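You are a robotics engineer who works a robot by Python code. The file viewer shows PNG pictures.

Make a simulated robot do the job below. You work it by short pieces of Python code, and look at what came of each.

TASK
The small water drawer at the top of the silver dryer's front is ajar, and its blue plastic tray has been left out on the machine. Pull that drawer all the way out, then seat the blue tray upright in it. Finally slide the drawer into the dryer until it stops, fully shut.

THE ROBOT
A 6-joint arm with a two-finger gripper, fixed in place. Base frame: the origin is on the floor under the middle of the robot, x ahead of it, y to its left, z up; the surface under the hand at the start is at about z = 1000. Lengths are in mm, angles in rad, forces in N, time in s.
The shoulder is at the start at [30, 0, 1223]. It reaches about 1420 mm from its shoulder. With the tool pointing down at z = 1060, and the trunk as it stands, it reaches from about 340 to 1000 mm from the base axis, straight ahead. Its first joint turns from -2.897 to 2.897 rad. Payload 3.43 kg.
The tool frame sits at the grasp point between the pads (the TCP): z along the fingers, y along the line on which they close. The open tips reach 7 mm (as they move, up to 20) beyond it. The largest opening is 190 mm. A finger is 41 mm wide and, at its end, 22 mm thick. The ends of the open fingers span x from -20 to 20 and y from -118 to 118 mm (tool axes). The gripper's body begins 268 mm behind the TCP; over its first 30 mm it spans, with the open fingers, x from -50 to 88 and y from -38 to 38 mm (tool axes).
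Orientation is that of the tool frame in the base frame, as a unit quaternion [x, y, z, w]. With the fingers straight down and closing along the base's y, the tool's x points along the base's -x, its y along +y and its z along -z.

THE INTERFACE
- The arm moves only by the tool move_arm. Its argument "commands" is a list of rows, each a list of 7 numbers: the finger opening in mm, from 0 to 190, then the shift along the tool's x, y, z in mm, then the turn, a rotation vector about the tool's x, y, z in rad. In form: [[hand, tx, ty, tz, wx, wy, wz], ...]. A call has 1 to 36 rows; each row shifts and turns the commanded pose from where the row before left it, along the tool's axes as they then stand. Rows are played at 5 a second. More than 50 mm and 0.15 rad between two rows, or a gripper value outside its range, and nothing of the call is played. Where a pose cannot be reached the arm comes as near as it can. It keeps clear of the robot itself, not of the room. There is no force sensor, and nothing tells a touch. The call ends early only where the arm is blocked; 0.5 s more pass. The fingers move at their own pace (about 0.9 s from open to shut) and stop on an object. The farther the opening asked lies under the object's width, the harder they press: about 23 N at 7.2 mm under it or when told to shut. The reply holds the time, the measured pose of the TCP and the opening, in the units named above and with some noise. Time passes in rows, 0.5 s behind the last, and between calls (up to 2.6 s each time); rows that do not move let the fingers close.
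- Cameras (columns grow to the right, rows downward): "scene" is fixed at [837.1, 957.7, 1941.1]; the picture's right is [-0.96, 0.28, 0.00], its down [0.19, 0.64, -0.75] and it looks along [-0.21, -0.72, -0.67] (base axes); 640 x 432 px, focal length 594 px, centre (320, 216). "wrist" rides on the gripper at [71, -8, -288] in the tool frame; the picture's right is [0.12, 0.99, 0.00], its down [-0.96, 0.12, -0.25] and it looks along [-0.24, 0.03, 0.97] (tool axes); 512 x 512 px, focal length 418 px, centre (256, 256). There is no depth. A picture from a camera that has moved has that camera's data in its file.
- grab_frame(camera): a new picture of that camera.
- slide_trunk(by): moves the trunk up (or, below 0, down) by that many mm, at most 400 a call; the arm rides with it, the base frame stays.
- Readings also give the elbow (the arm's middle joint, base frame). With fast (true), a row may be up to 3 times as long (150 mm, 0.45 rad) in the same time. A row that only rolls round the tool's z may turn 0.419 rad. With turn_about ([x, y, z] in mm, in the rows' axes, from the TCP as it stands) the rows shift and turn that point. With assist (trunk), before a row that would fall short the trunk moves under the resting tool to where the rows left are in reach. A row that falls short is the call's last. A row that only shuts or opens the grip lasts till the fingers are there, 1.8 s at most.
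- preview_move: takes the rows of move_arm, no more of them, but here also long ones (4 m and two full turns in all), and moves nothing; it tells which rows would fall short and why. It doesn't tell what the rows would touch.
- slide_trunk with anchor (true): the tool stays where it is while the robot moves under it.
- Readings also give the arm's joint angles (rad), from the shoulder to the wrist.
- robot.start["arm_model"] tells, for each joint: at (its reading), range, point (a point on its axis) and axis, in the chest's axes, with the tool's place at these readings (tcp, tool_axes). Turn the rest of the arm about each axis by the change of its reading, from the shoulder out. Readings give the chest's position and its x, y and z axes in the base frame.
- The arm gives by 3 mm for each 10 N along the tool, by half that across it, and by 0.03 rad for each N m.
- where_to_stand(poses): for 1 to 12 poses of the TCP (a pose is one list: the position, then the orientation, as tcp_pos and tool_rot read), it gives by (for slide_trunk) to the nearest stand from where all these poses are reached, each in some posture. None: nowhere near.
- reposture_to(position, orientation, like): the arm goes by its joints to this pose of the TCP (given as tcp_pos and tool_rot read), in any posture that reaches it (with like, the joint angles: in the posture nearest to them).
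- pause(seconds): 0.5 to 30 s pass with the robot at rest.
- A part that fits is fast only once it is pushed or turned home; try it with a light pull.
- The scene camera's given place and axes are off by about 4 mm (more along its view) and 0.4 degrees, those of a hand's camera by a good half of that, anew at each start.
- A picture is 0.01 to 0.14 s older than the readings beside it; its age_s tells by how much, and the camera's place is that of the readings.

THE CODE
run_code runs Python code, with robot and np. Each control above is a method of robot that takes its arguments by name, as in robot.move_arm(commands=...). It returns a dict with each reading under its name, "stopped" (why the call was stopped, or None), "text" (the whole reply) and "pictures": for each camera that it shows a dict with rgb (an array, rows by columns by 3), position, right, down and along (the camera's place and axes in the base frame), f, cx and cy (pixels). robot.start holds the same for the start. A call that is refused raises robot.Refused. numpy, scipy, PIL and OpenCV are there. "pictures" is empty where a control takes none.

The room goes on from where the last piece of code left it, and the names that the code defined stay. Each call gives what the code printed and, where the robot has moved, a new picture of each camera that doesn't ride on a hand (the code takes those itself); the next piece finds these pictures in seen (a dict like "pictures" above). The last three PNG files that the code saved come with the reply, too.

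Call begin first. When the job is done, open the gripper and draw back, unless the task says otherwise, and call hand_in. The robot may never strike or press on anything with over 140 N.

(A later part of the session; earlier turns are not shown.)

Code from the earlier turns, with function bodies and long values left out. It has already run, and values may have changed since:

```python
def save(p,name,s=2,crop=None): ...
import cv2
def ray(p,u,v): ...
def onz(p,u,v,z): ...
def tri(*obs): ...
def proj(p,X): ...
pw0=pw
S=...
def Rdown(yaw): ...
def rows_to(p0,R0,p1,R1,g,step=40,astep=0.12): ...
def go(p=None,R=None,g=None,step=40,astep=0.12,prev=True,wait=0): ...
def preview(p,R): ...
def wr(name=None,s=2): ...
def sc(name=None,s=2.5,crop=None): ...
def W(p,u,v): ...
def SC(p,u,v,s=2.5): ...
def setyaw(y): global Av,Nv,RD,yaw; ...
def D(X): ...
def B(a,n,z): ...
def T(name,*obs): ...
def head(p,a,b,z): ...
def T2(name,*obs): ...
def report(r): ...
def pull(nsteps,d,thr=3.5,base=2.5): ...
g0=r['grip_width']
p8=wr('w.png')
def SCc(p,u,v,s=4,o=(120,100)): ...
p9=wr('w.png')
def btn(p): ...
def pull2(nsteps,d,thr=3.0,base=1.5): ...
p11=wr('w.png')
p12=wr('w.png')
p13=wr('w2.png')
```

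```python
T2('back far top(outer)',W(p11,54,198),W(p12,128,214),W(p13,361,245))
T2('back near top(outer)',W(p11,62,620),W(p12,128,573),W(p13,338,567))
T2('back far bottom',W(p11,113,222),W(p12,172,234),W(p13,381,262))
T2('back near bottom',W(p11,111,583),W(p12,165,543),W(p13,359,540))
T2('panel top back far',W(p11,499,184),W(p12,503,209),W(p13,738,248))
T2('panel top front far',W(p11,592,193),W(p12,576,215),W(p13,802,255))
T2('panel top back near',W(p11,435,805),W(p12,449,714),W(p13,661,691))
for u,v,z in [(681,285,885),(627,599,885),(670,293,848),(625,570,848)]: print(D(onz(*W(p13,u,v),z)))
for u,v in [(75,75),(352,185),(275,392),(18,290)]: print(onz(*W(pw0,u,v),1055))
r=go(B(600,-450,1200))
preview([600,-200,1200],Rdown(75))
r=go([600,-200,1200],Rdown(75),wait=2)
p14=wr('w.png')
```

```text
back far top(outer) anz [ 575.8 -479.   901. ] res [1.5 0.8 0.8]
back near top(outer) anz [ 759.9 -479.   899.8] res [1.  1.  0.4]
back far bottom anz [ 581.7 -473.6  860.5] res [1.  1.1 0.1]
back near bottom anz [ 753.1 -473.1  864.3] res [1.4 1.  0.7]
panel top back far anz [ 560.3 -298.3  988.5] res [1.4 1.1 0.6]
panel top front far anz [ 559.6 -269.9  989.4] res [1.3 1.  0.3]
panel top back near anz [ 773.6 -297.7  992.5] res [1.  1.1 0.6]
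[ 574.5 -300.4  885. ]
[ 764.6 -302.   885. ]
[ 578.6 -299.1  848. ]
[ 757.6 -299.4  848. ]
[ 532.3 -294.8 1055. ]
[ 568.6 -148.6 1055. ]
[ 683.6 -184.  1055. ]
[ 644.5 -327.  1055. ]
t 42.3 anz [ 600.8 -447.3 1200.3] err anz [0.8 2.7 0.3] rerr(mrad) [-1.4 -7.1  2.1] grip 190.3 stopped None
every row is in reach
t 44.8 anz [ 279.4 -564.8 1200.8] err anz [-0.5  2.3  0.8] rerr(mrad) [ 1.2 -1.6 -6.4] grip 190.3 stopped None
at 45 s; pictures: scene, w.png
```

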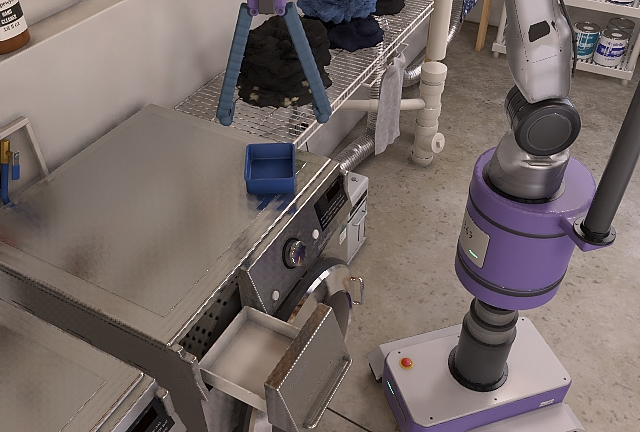

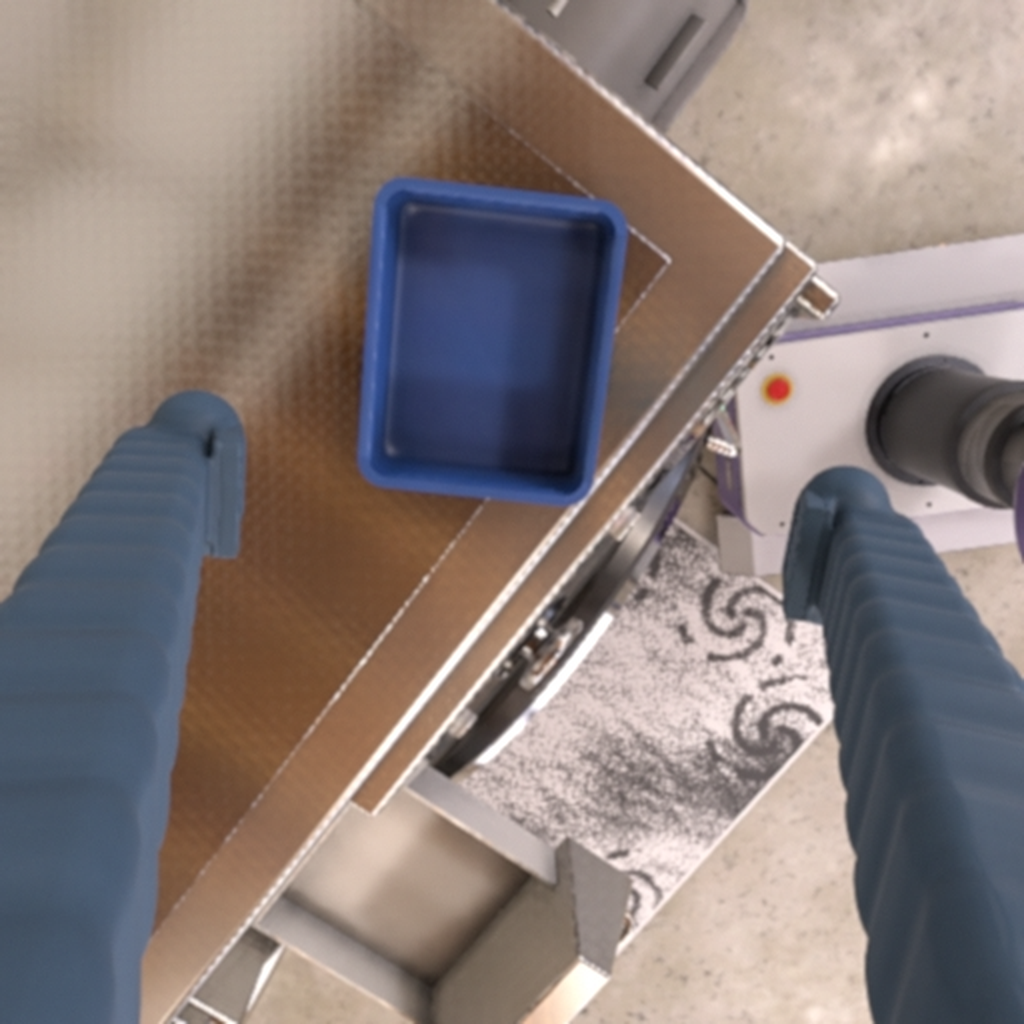

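```python
r=go([610,-235,1120],Rdown(75),wait=2)
p15=wr('w.png')
r=go([700,-230,1150],Rdown(75),wait=2)
p16=wr('w2.png'); s16=sc('s.png',10,(230,130,310,210))
```

```text
t 46.1 anz [ 260.9 -596.1 1120.5] err anz [-1.1  2.8  0.5] rerr(mrad) [-0.4 -2.8 -5.2] grip 190.3 stopped None
t 47.5 anz [ 327.3 -657.1 1153.2] err anz [-1.5  2.3  3.2] rerr(mrad) [-0.4 -2.8 -5.2] grip 190.3 stopped None
at 47 s; pictures: scene, w.png, w2.png, s.png
```

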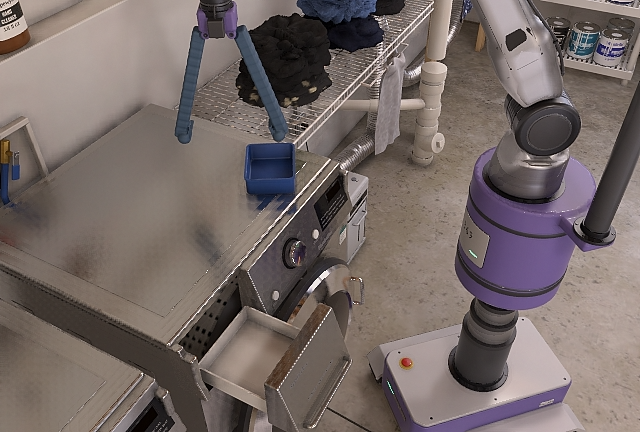

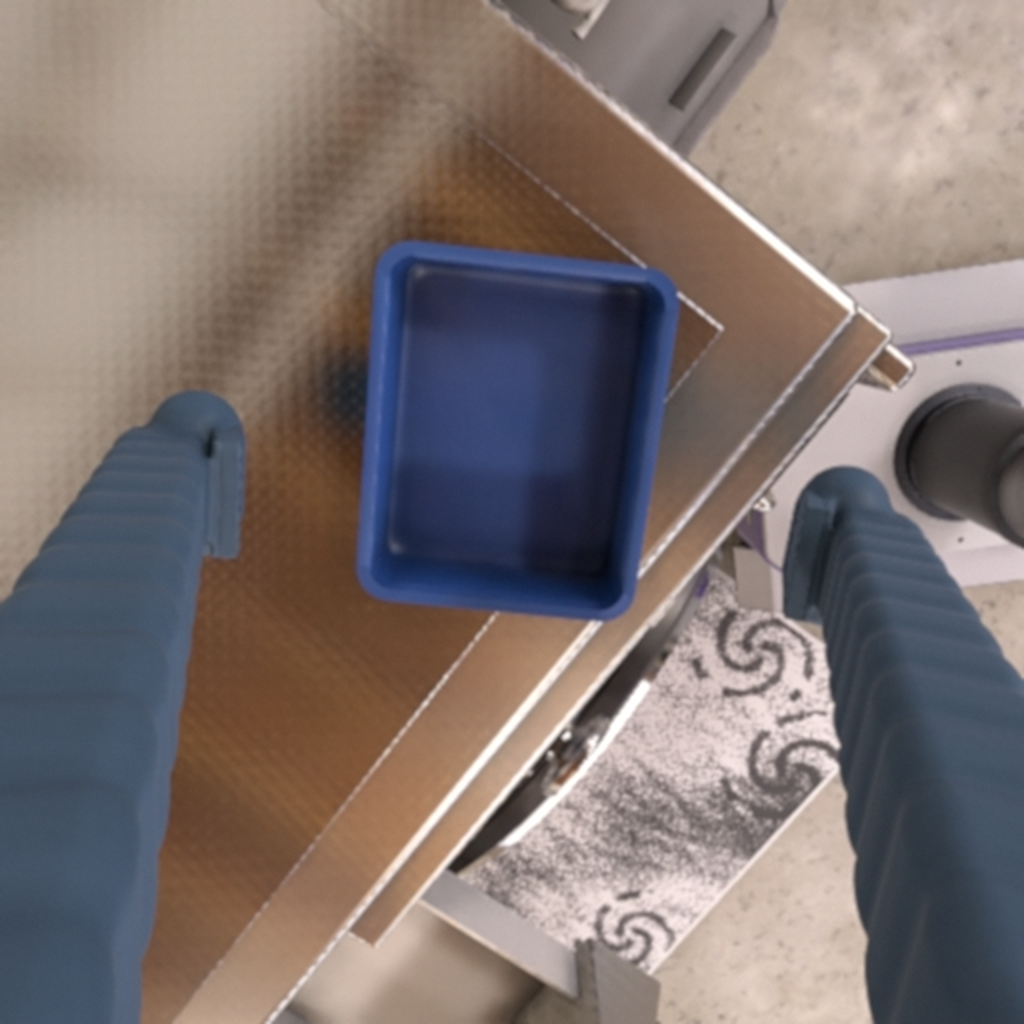

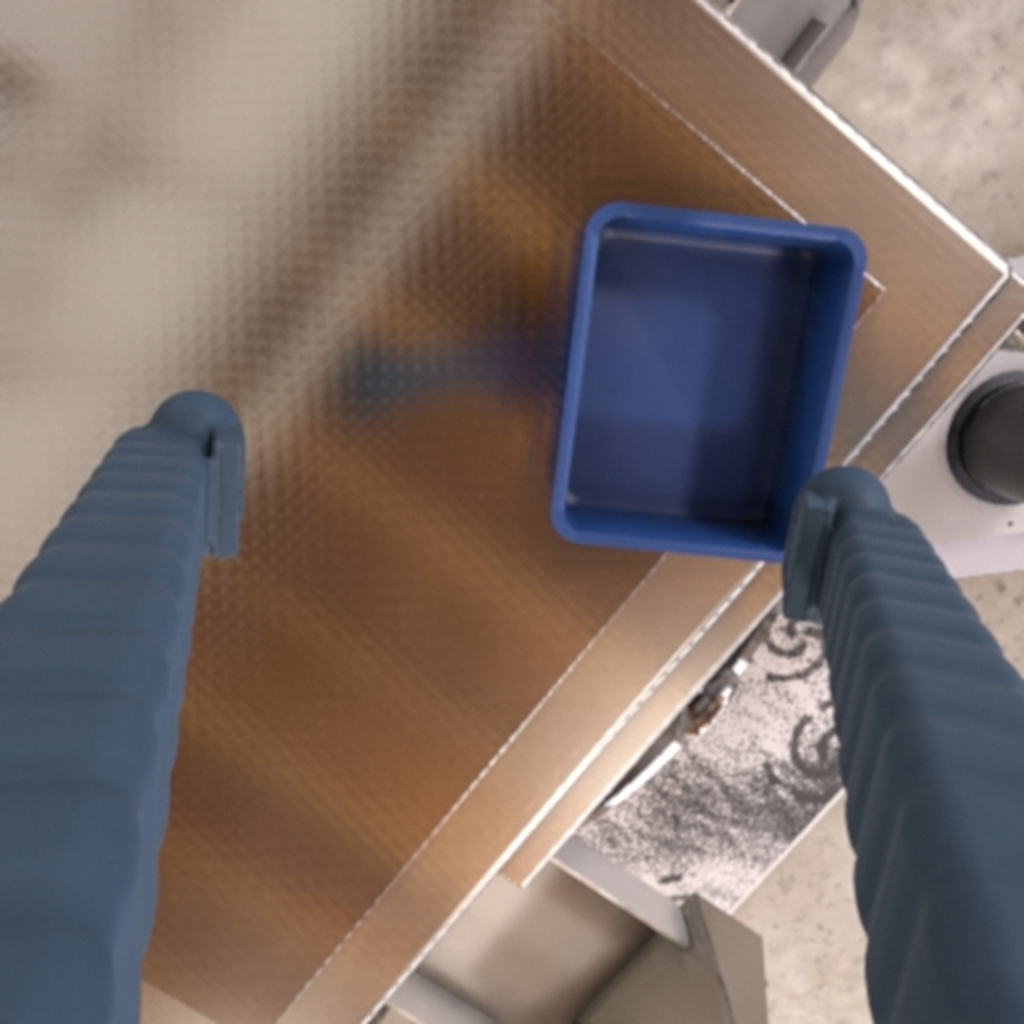

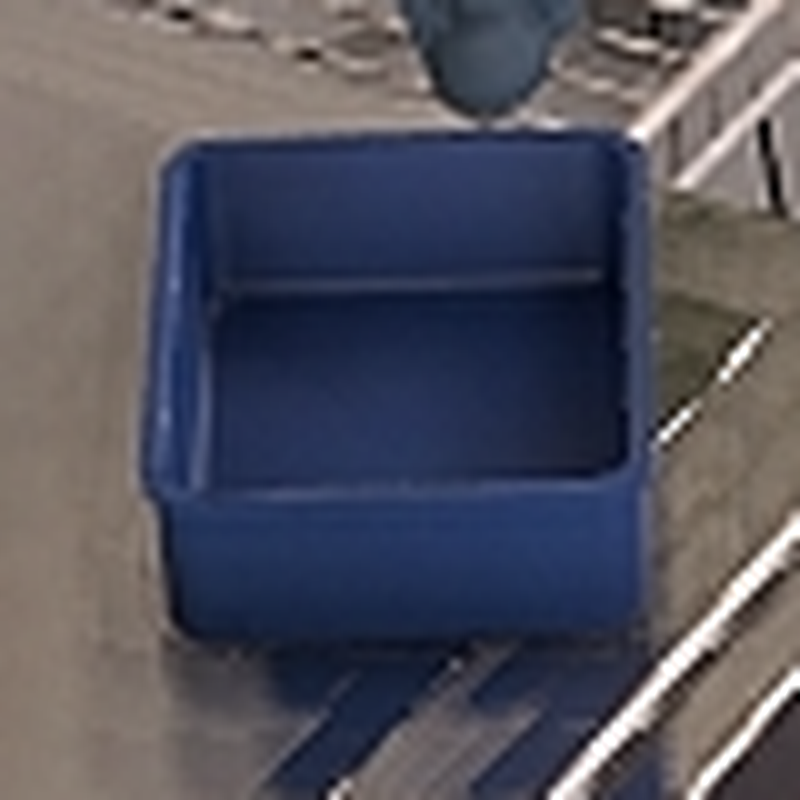

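```python
from scipy.optimize import least_squares
def bluecontour(p):
    im=cv2.resize(p['rgb'],None,fx=2,fy=2,interpolation=cv2.INTER_CUBIC).astype(float)
    r_,g_,b_=im[...,0],im[...,1],im[...,2]
    m=((b_-r_>22)&(b_-g_>0.9*(g_-r_))&(b_-g_>18)).astype(np.uint8)
    m=cv2.morphologyEx(m,cv2.MORPH_OPEN,np.ones((5,5)))
    cs,_=cv2.findContours(m,cv2.RETR_EXTERNAL,cv2.CHAIN_APPROX_NONE)
    c=max(cs,key=cv2.contourArea)[:,0,:].astype(float)
    return c/2-.25
def sdf(P,x):
    cx,cy,th,L,Wd,rr=x
    c,s=np.cos(th),np.sin(th); d=P-[cx,cy]
    q=np.abs(np.c_[d@[c,s],d@[-s,c]])-[L/2-rr,Wd/2-rr]
    return np.linalg.norm(np.maximum(q,0),axis=1)+np.minimum(q.max(1),0)-rr
def backz(p,C,z):
    d=np.array(p['along'])+np.outer((C[:,0]-p['cx'])/p['f'],p['right'])+np.outer((C[:,1]-p['cy'])/p['f'],p['down'])
    return p['position']+d*((z-p['position'][2])/d[:,2])[:,None]
views=[pw0,p14,p15,p16];Cs=[bluecontour(p)[::4] for p in views]
def res(x): return np.concatenate([sdf(backz(p,C,x[6])[:,:2],x[:6]) for p,C in zip(views,Cs)])
f=least_squares(res,[607,-238,1.3,150,120,12,1055],loss='cauchy',f_scale=1)
print(f.x,np.degrees(f.x[2]),np.median(np.abs(f.fun)))
for p,C in zip(views,Cs):
    g=least_squares(lambda x:sdf(backz(p,C,f.x[6])[:,:2],x),f.x[:6],loss='cauchy');print(g.x,np.degrees(g.x[2]))
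tray=f.x
T('inner corner',W(p14,669,261),W(p15,722,328),W(p16,884,290),W(pw0,162,45))
# near wall height from the scene view
a=onz(*SCc(s16,400,497,10,(230,130)),tray[6]);print(a)
o,d=ray(*SCc(s16,400,640,10,(230,130))); t=((a-o)[:2]@d[:2])/(d[:2]@d[:2]);print(o+d*t)
```

```text
[ 605.7 -246.7    1.3  154.8  126.2   15.8 1051.2] 75.95328067312221 0.8022652368256811
[ 947.9 -134.4 -681.9  431.2  225.1 -107.9] -39067.28478409469
[ 605.4 -245.8    1.3  155.8  125.9   15.8] 75.85409522793036
[ 606.4 -247.2    1.3  154.5  125.5   15.3] 75.9084983743345
[ 605.4 -246.7    1.3  154.8  126.6   16.8] 76.07203777400956
inner corner [ 497.9 -277.2  991.9] anz [ 153.2 -548.9  991.9] res [0.5 1.  2.3 1.5]
[ 631.5 -162.2 1051.2]
[ 634.  -162.7 1006.5]
at 47 s; pictures: none, as the robot has not moved
```

```python
S['pos']=S['pos']+B(-0.3,2.2,1.5)
r=go([605.7,-246.5,1110],Rdown(76.2),g=165,wait=2)
r=go([605.7,-246.5,1080],step=10,wait=2)
p17=wr('w.png'); s17=sc('s.png',6,(200,90,340,220))
C=bluecontour(p17)[::4]
g=least_squares(lambda x:sdf(backz(p17,C,1051)[:,:2],x),tray[:6],loss='cauchy');print(g.x,np.degrees(g.x[2]),r['tcp_pos'])
```

```text
t 48.9 anz [ 249.6 -603.3 1110.2] err anz [-1.2  0.6  0.2] rerr(mrad) [-1.6 -1.2 -2.7] grip 164.7 stopped None
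t 50.0 anz [ 250.8 -603.6 1080.1] err anz [0.  0.3 0.1] rerr(mrad) [-1.6 -1.2 -2.7] grip 164.7 stopped None
[ 605.9 -247.1    1.3  154.7  125.5   15.2] 75.90523423723513 [605.5, -246.3, 1080.1]
at 50 s; pictures: scene, w.png, s.png
```

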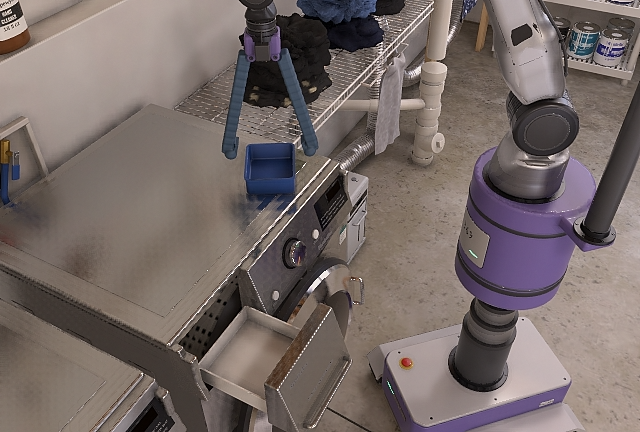

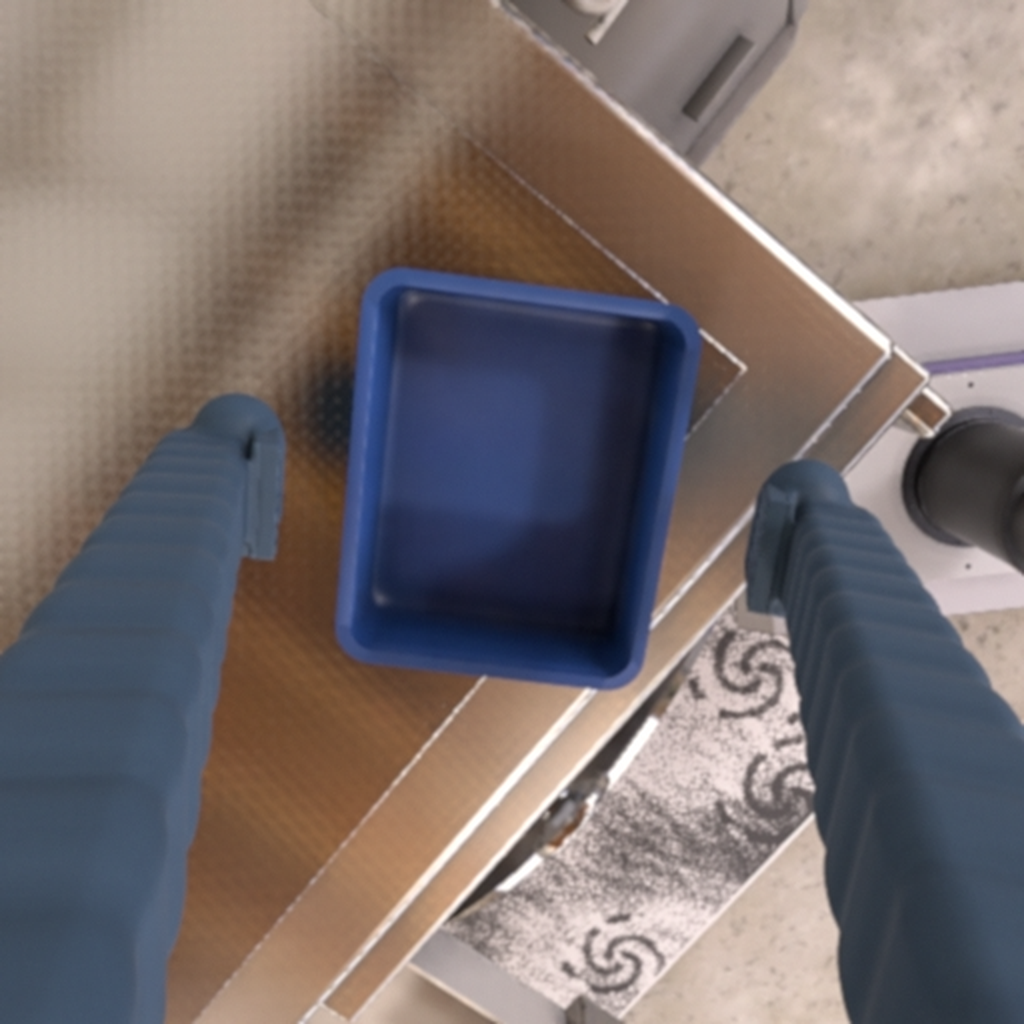

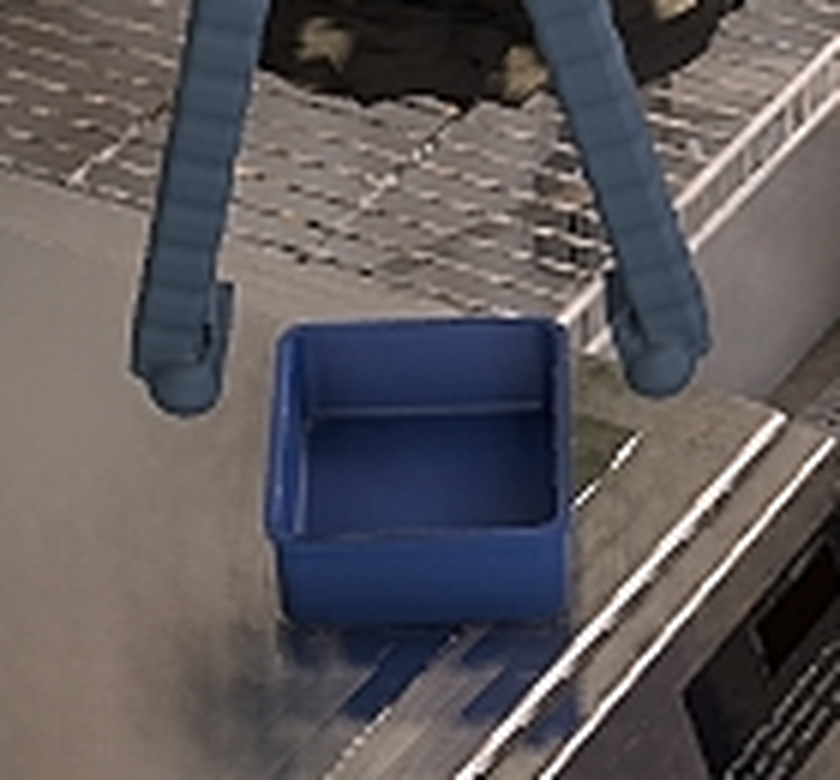

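```python
r=go([605.8,-246.8,1047],Rdown(76.1),g=150,step=8,wait=1)
r=go(g=134,wait=2)
p18=wr('w.png'); s18=sc('s.png',6,(200,90,340,220))
```

```text
t 51.5 anz [ 250.2 -603.1 1048.4] err anz [-0.5  1.1  1.4] rerr(mrad) [-4.4 -0.9 -4.4] grip 149.9 stopped None
t 52.5 anz [ 249.5 -603.1 1047.4] err anz [-1.2  1.1  0.4] rerr(mrad) [-1.6 -1.2  2.8] grip 134.0 stopped None
at 53 s; pictures: scene, w.png, s.png
```

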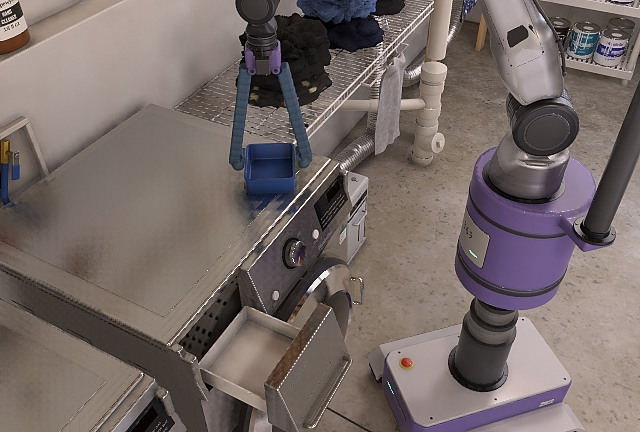

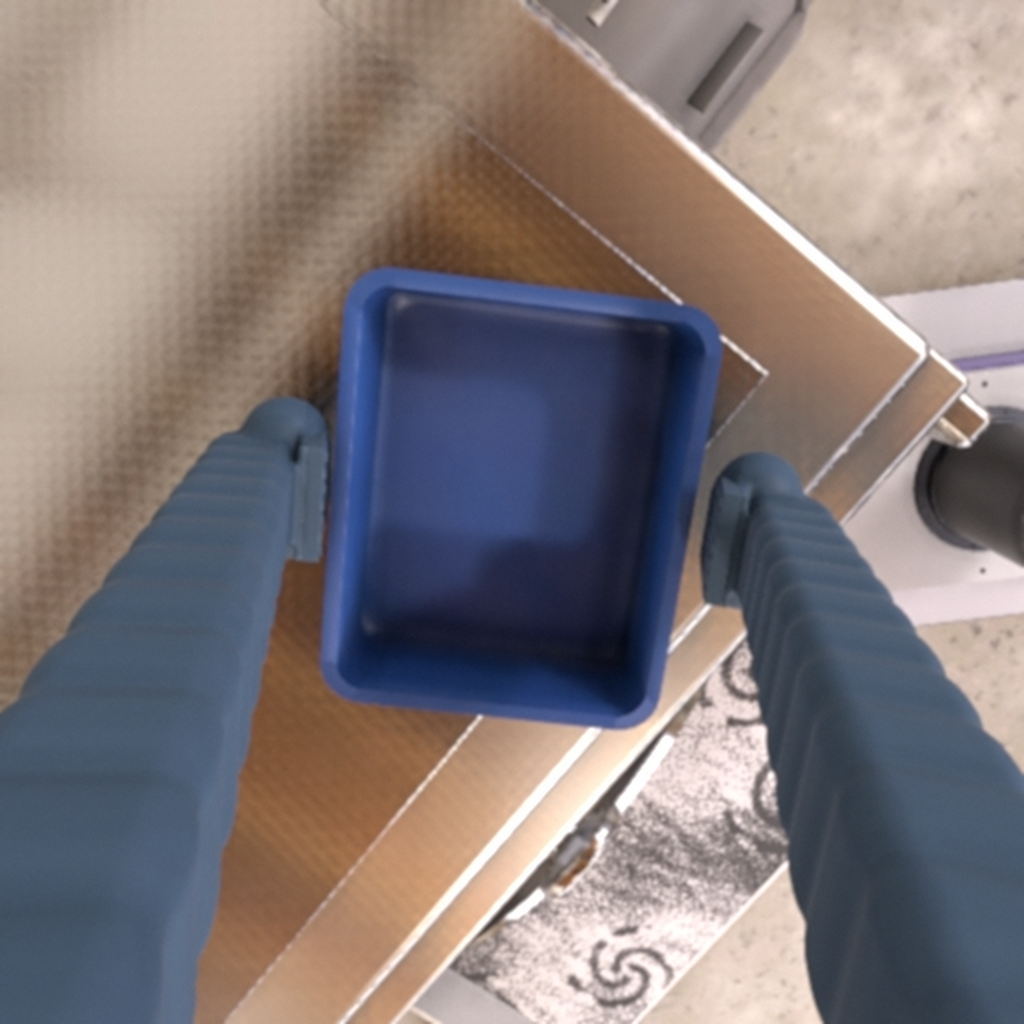

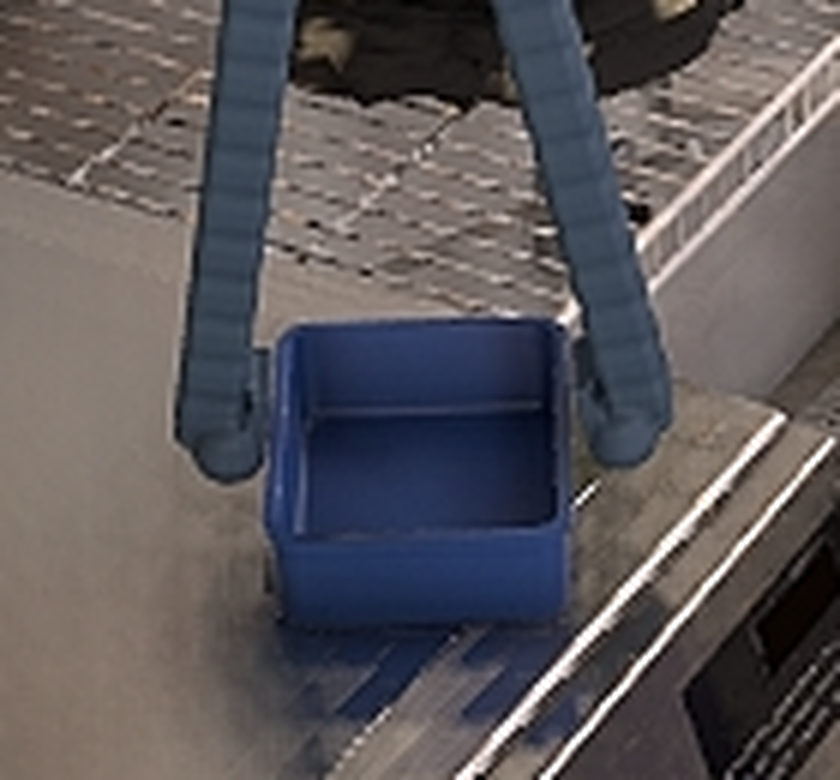

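```python
r=go(g=150,wait=1)
r=go([605.8,-246.8,1095],step=15)
tc=np.array([605.9,-247.0,0]); ty=np.array([-np.sin(np.radians(76)),np.cos(np.radians(76)),0])
r=go(tc+ty*60+[0,0,1095],g=40,wait=5)
r=go(tc+ty*60+[0,0,1075],step=10,wait=1)
p19=wr('w.png'); s19=sc('s.png',6,(200,90,340,220))
```

```text
t 53.3 anz [ 250.5 -604.3 1048.4] err anz [-0.2 -0.1  1.4] rerr(mrad) [-4.4 -0.9  2.8] grip 150.1 stopped None
t 54.5 anz [ 250.1 -603.8 1096.6] err anz [-0.6  0.4  1.6] rerr(mrad) [-1.6 -1.2  2.8] grip 150.1 stopped None
t 56.0 anz [ 221.  -550.7 1094.9] err anz [ 1.   2.1 -0.1] rerr(mrad) [1.6 1.2 4. ] grip 40.1 stopped None
t 56.9 anz [ 219.6 -550.4 1075.4] err anz [-0.4  2.4  0.4] rerr(mrad) [0. 0. 4.] grip 40.1 stopped None
at 57 s; pictures: scene, w.png, s.png
```

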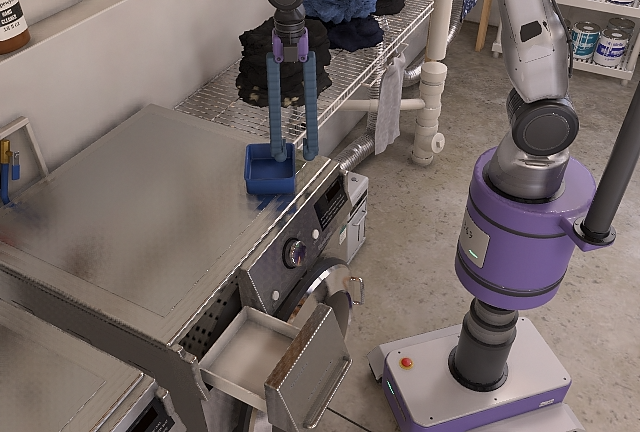

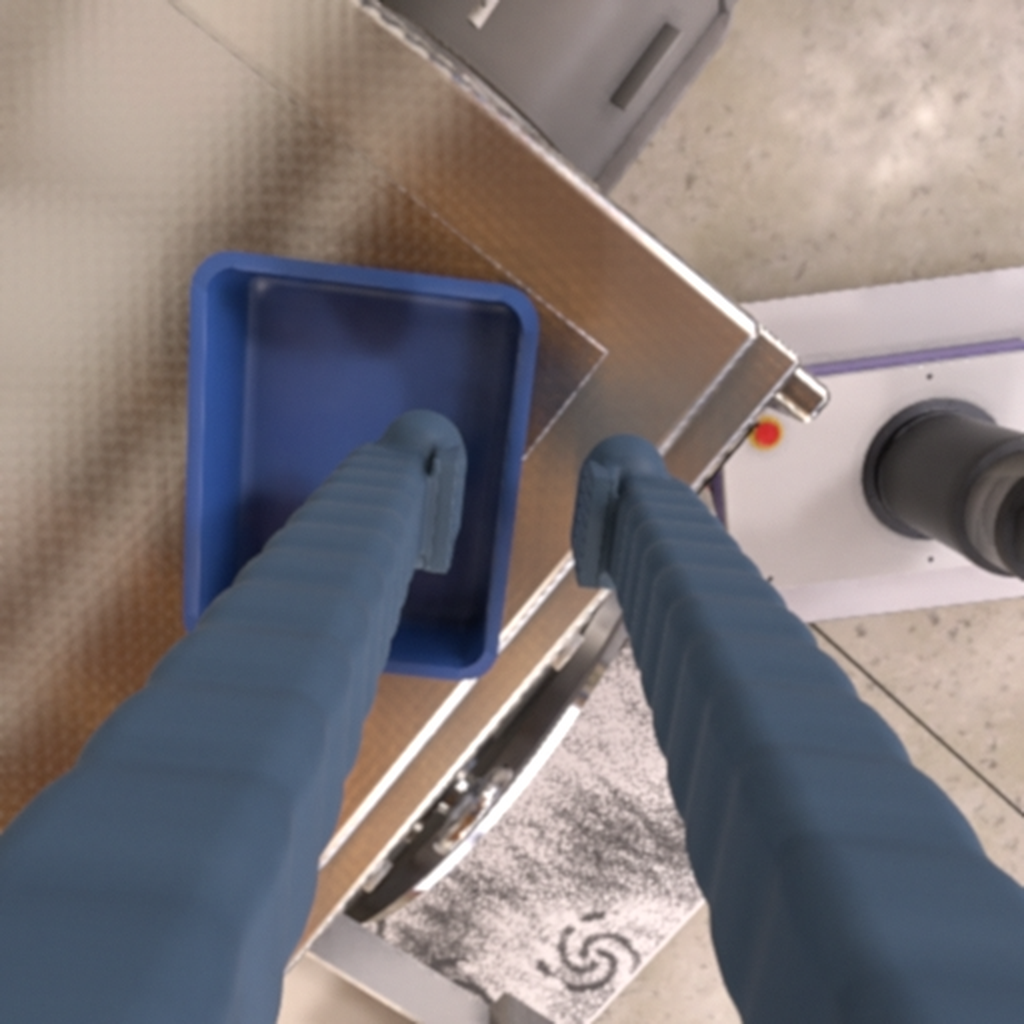

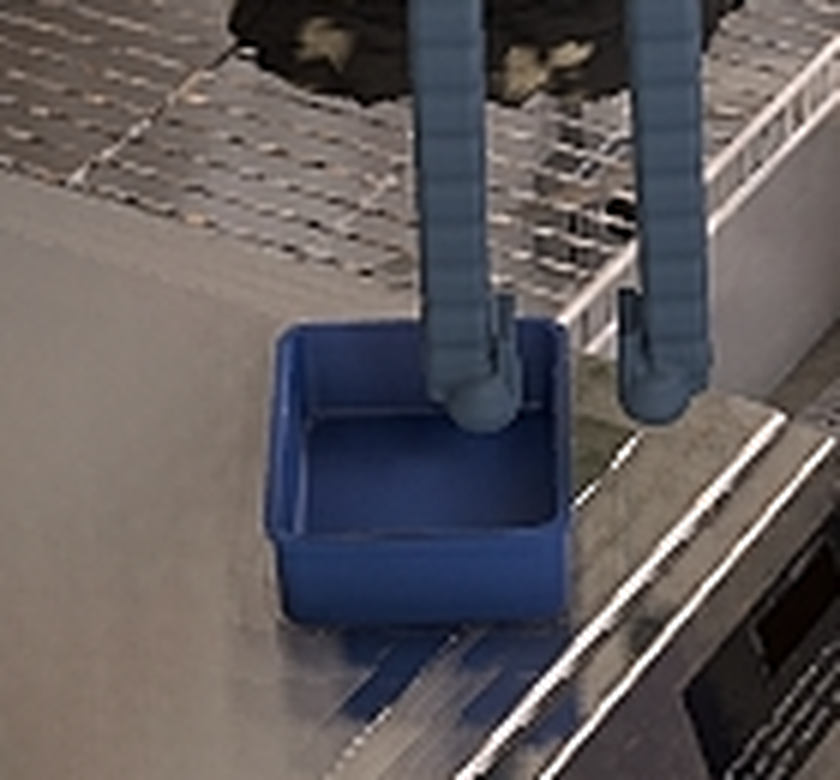

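```python
r=go(tc+ty*57+[0,0,1036],step=8,wait=1)
r=go(g=18,wait=2)
p20=wr('w0.png')
r=go(g=10,wait=1)
r=go(g=0,wait=3)
p21=wr('w.png'); s21=sc('s.png',6,(200,90,340,220))
```

```text
t 58.6 anz [ 220.  -554.7 1038. ] err anz [-1.5  0.7  2. ] rerr(mrad) [0. 0. 4.] grip 40.1 stopped None
t 59.5 anz [ 220.  -554.3 1038.2] err anz [-1.5  1.1  2.2] rerr(mrad) [0. 0. 4.] grip 18.0 stopped None
t 60.3 anz [ 220.5 -554.9 1038.2] err anz [-1.   0.5  2.2] rerr(mrad) [0. 0. 4.] grip 10.1 stopped None
t 61.5 anz [ 219.6 -554.9 1038.3] err anz [-1.9  0.5  2.3] rerr(mrad) [-1.6 -1.2  5.6] grip 2.8 stopped None
at 62 s; pictures: scene, w0.png, w.png, s.png
```

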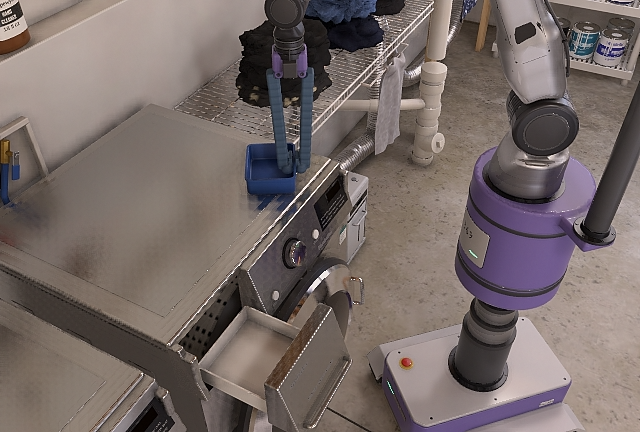

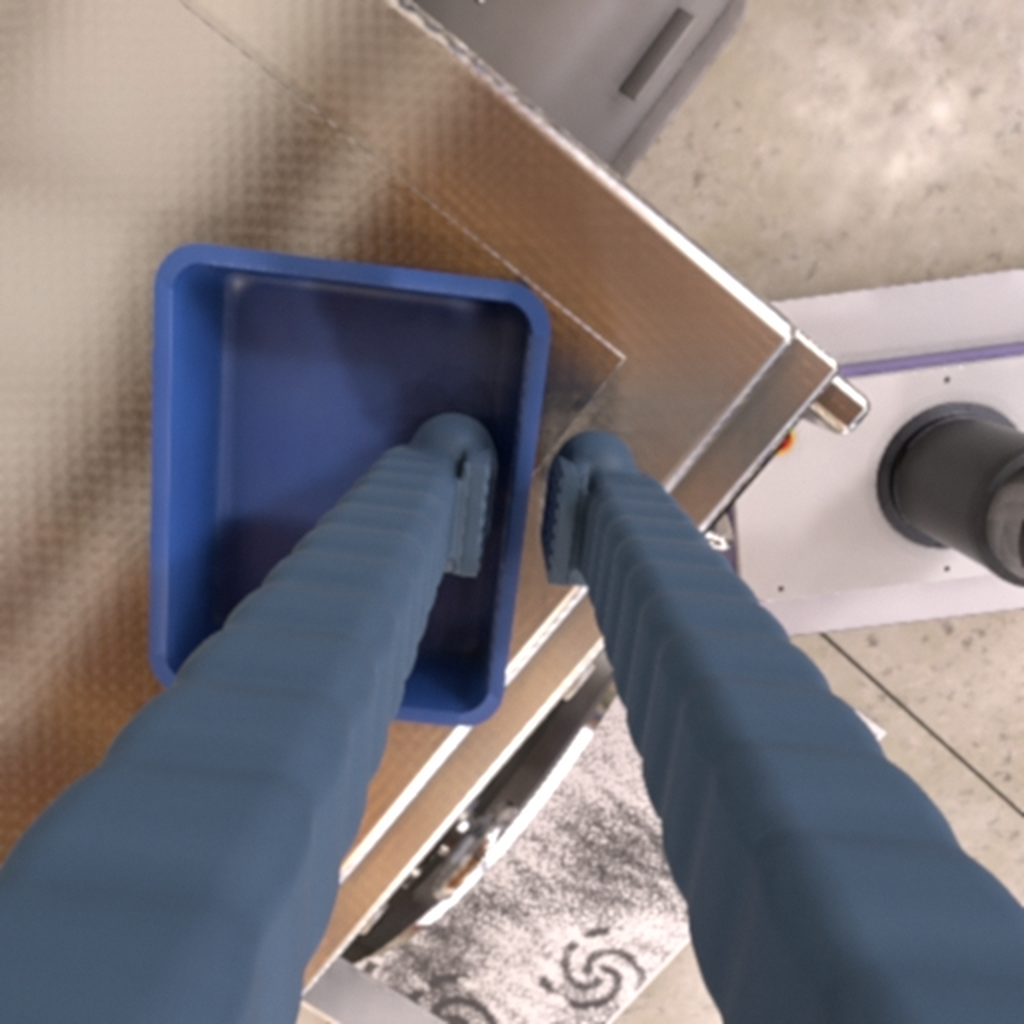

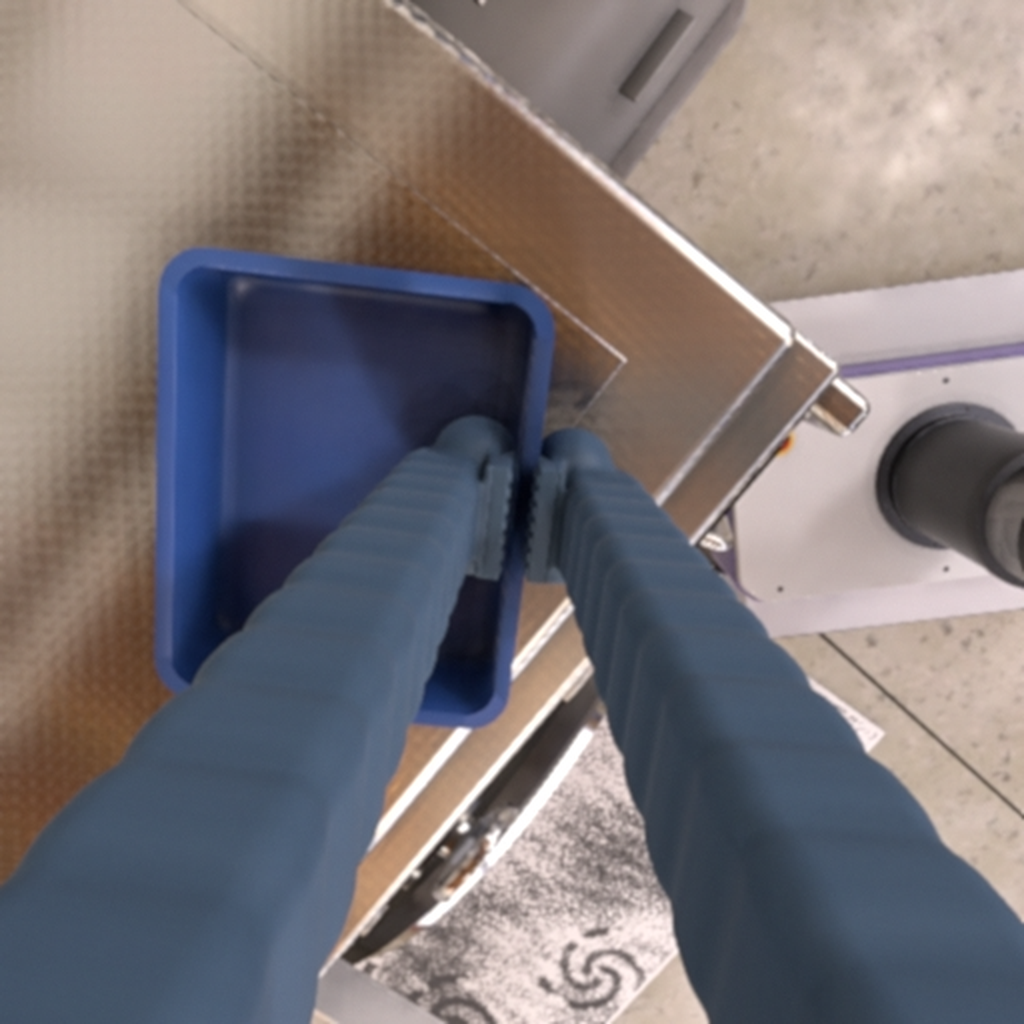

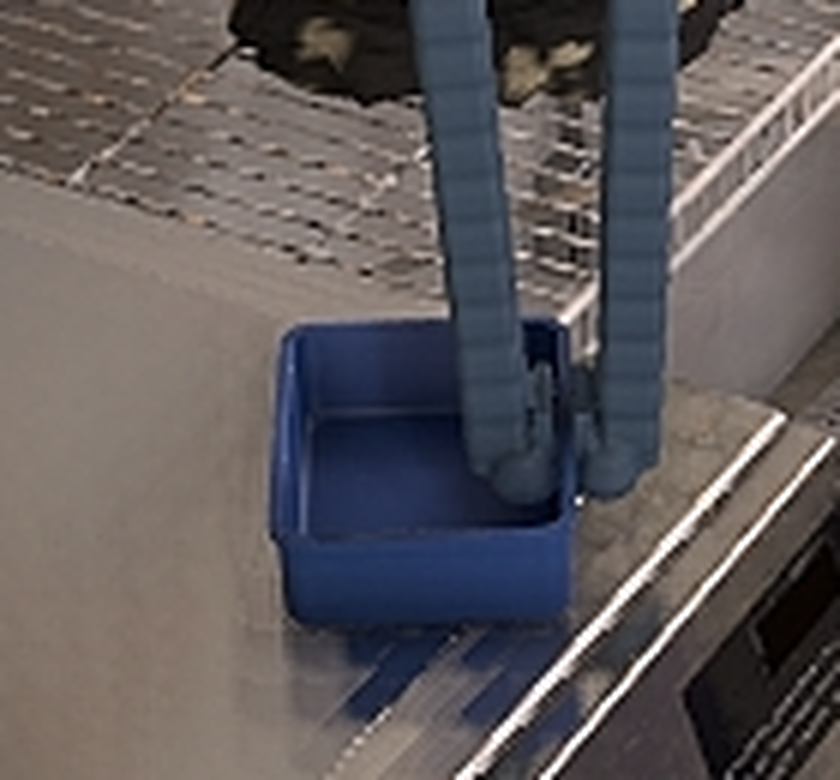

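```python
r=go(S['pos']+[0,0,15],step=4,wait=1)
r=go(S['pos']+[0,0,25],step=8,wait=2)
p22=wr('w.png'); s22=sc('s.png',6,(200,90,340,220))
```

```text
t 62.7 anz [ 221.5 -555.  1053.5] err anz [0.  0.4 2.5] rerr(mrad) [-1.6 -1.2  5.6] grip 2.8 stopped None
t 64.0 anz [ 219.2 -554.3 1076.7] err anz [-2.3  1.1  0.7] rerr(mrad) [-1.6 -1.2  5.6] grip 2.8 stopped None
at 64 s; pictures: scene, w.png, s.png
```

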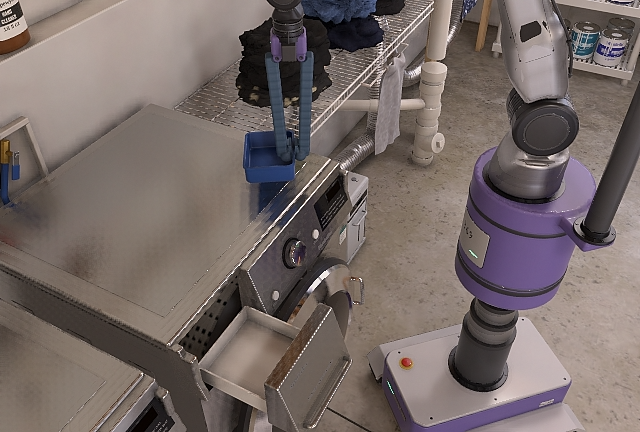

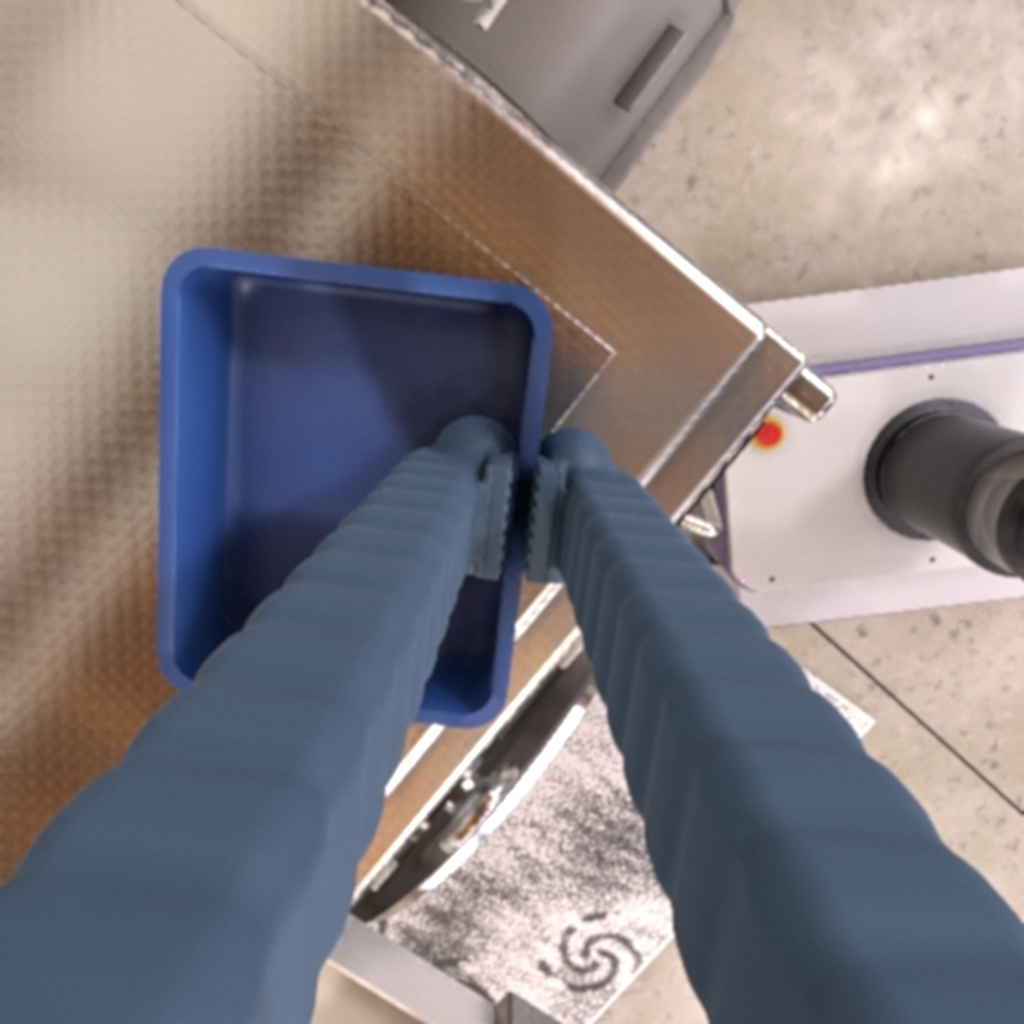

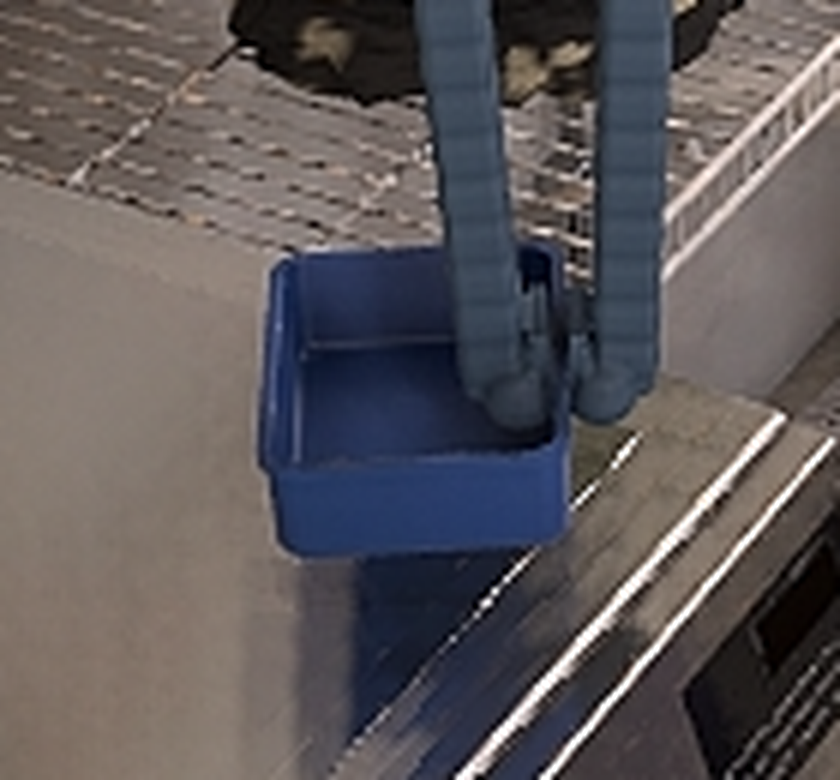

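```python
preview(B(629,-387,900),Rdown(135.3))
r=go(B(240,-580,1100),step=15)
r=go(B(629,-580,1100),Rdown(135.3),step=22,astep=0.06)
r=go(B(629,-387,1090),step=18,wait=2)
p23=wr('w.png'); s23=sc('s.png',4,(120,100,380,432))
```

```text
every row is in reach
t 65.2 anz [ 237.  -580.6 1101. ] err anz [-3.  -0.6  1. ] rerr(mrad) [-1.6 -1.2  5.6] grip 2.8 stopped None
t 70.0 anz [ 629.6 -579.8 1099.5] err anz [ 0.6  0.2 -0.5] rerr(mrad) [ 1.8 -0.8 -0.6] grip 2.8 stopped None
t 73.4 anz [ 629.3 -386.4 1092.8] err anz [0.3 0.6 2.8] rerr(mrad) [-1.5 -3.7 -0.6] grip 2.8 stopped None
at 73 s; pictures: scene, w.png, s.png
```

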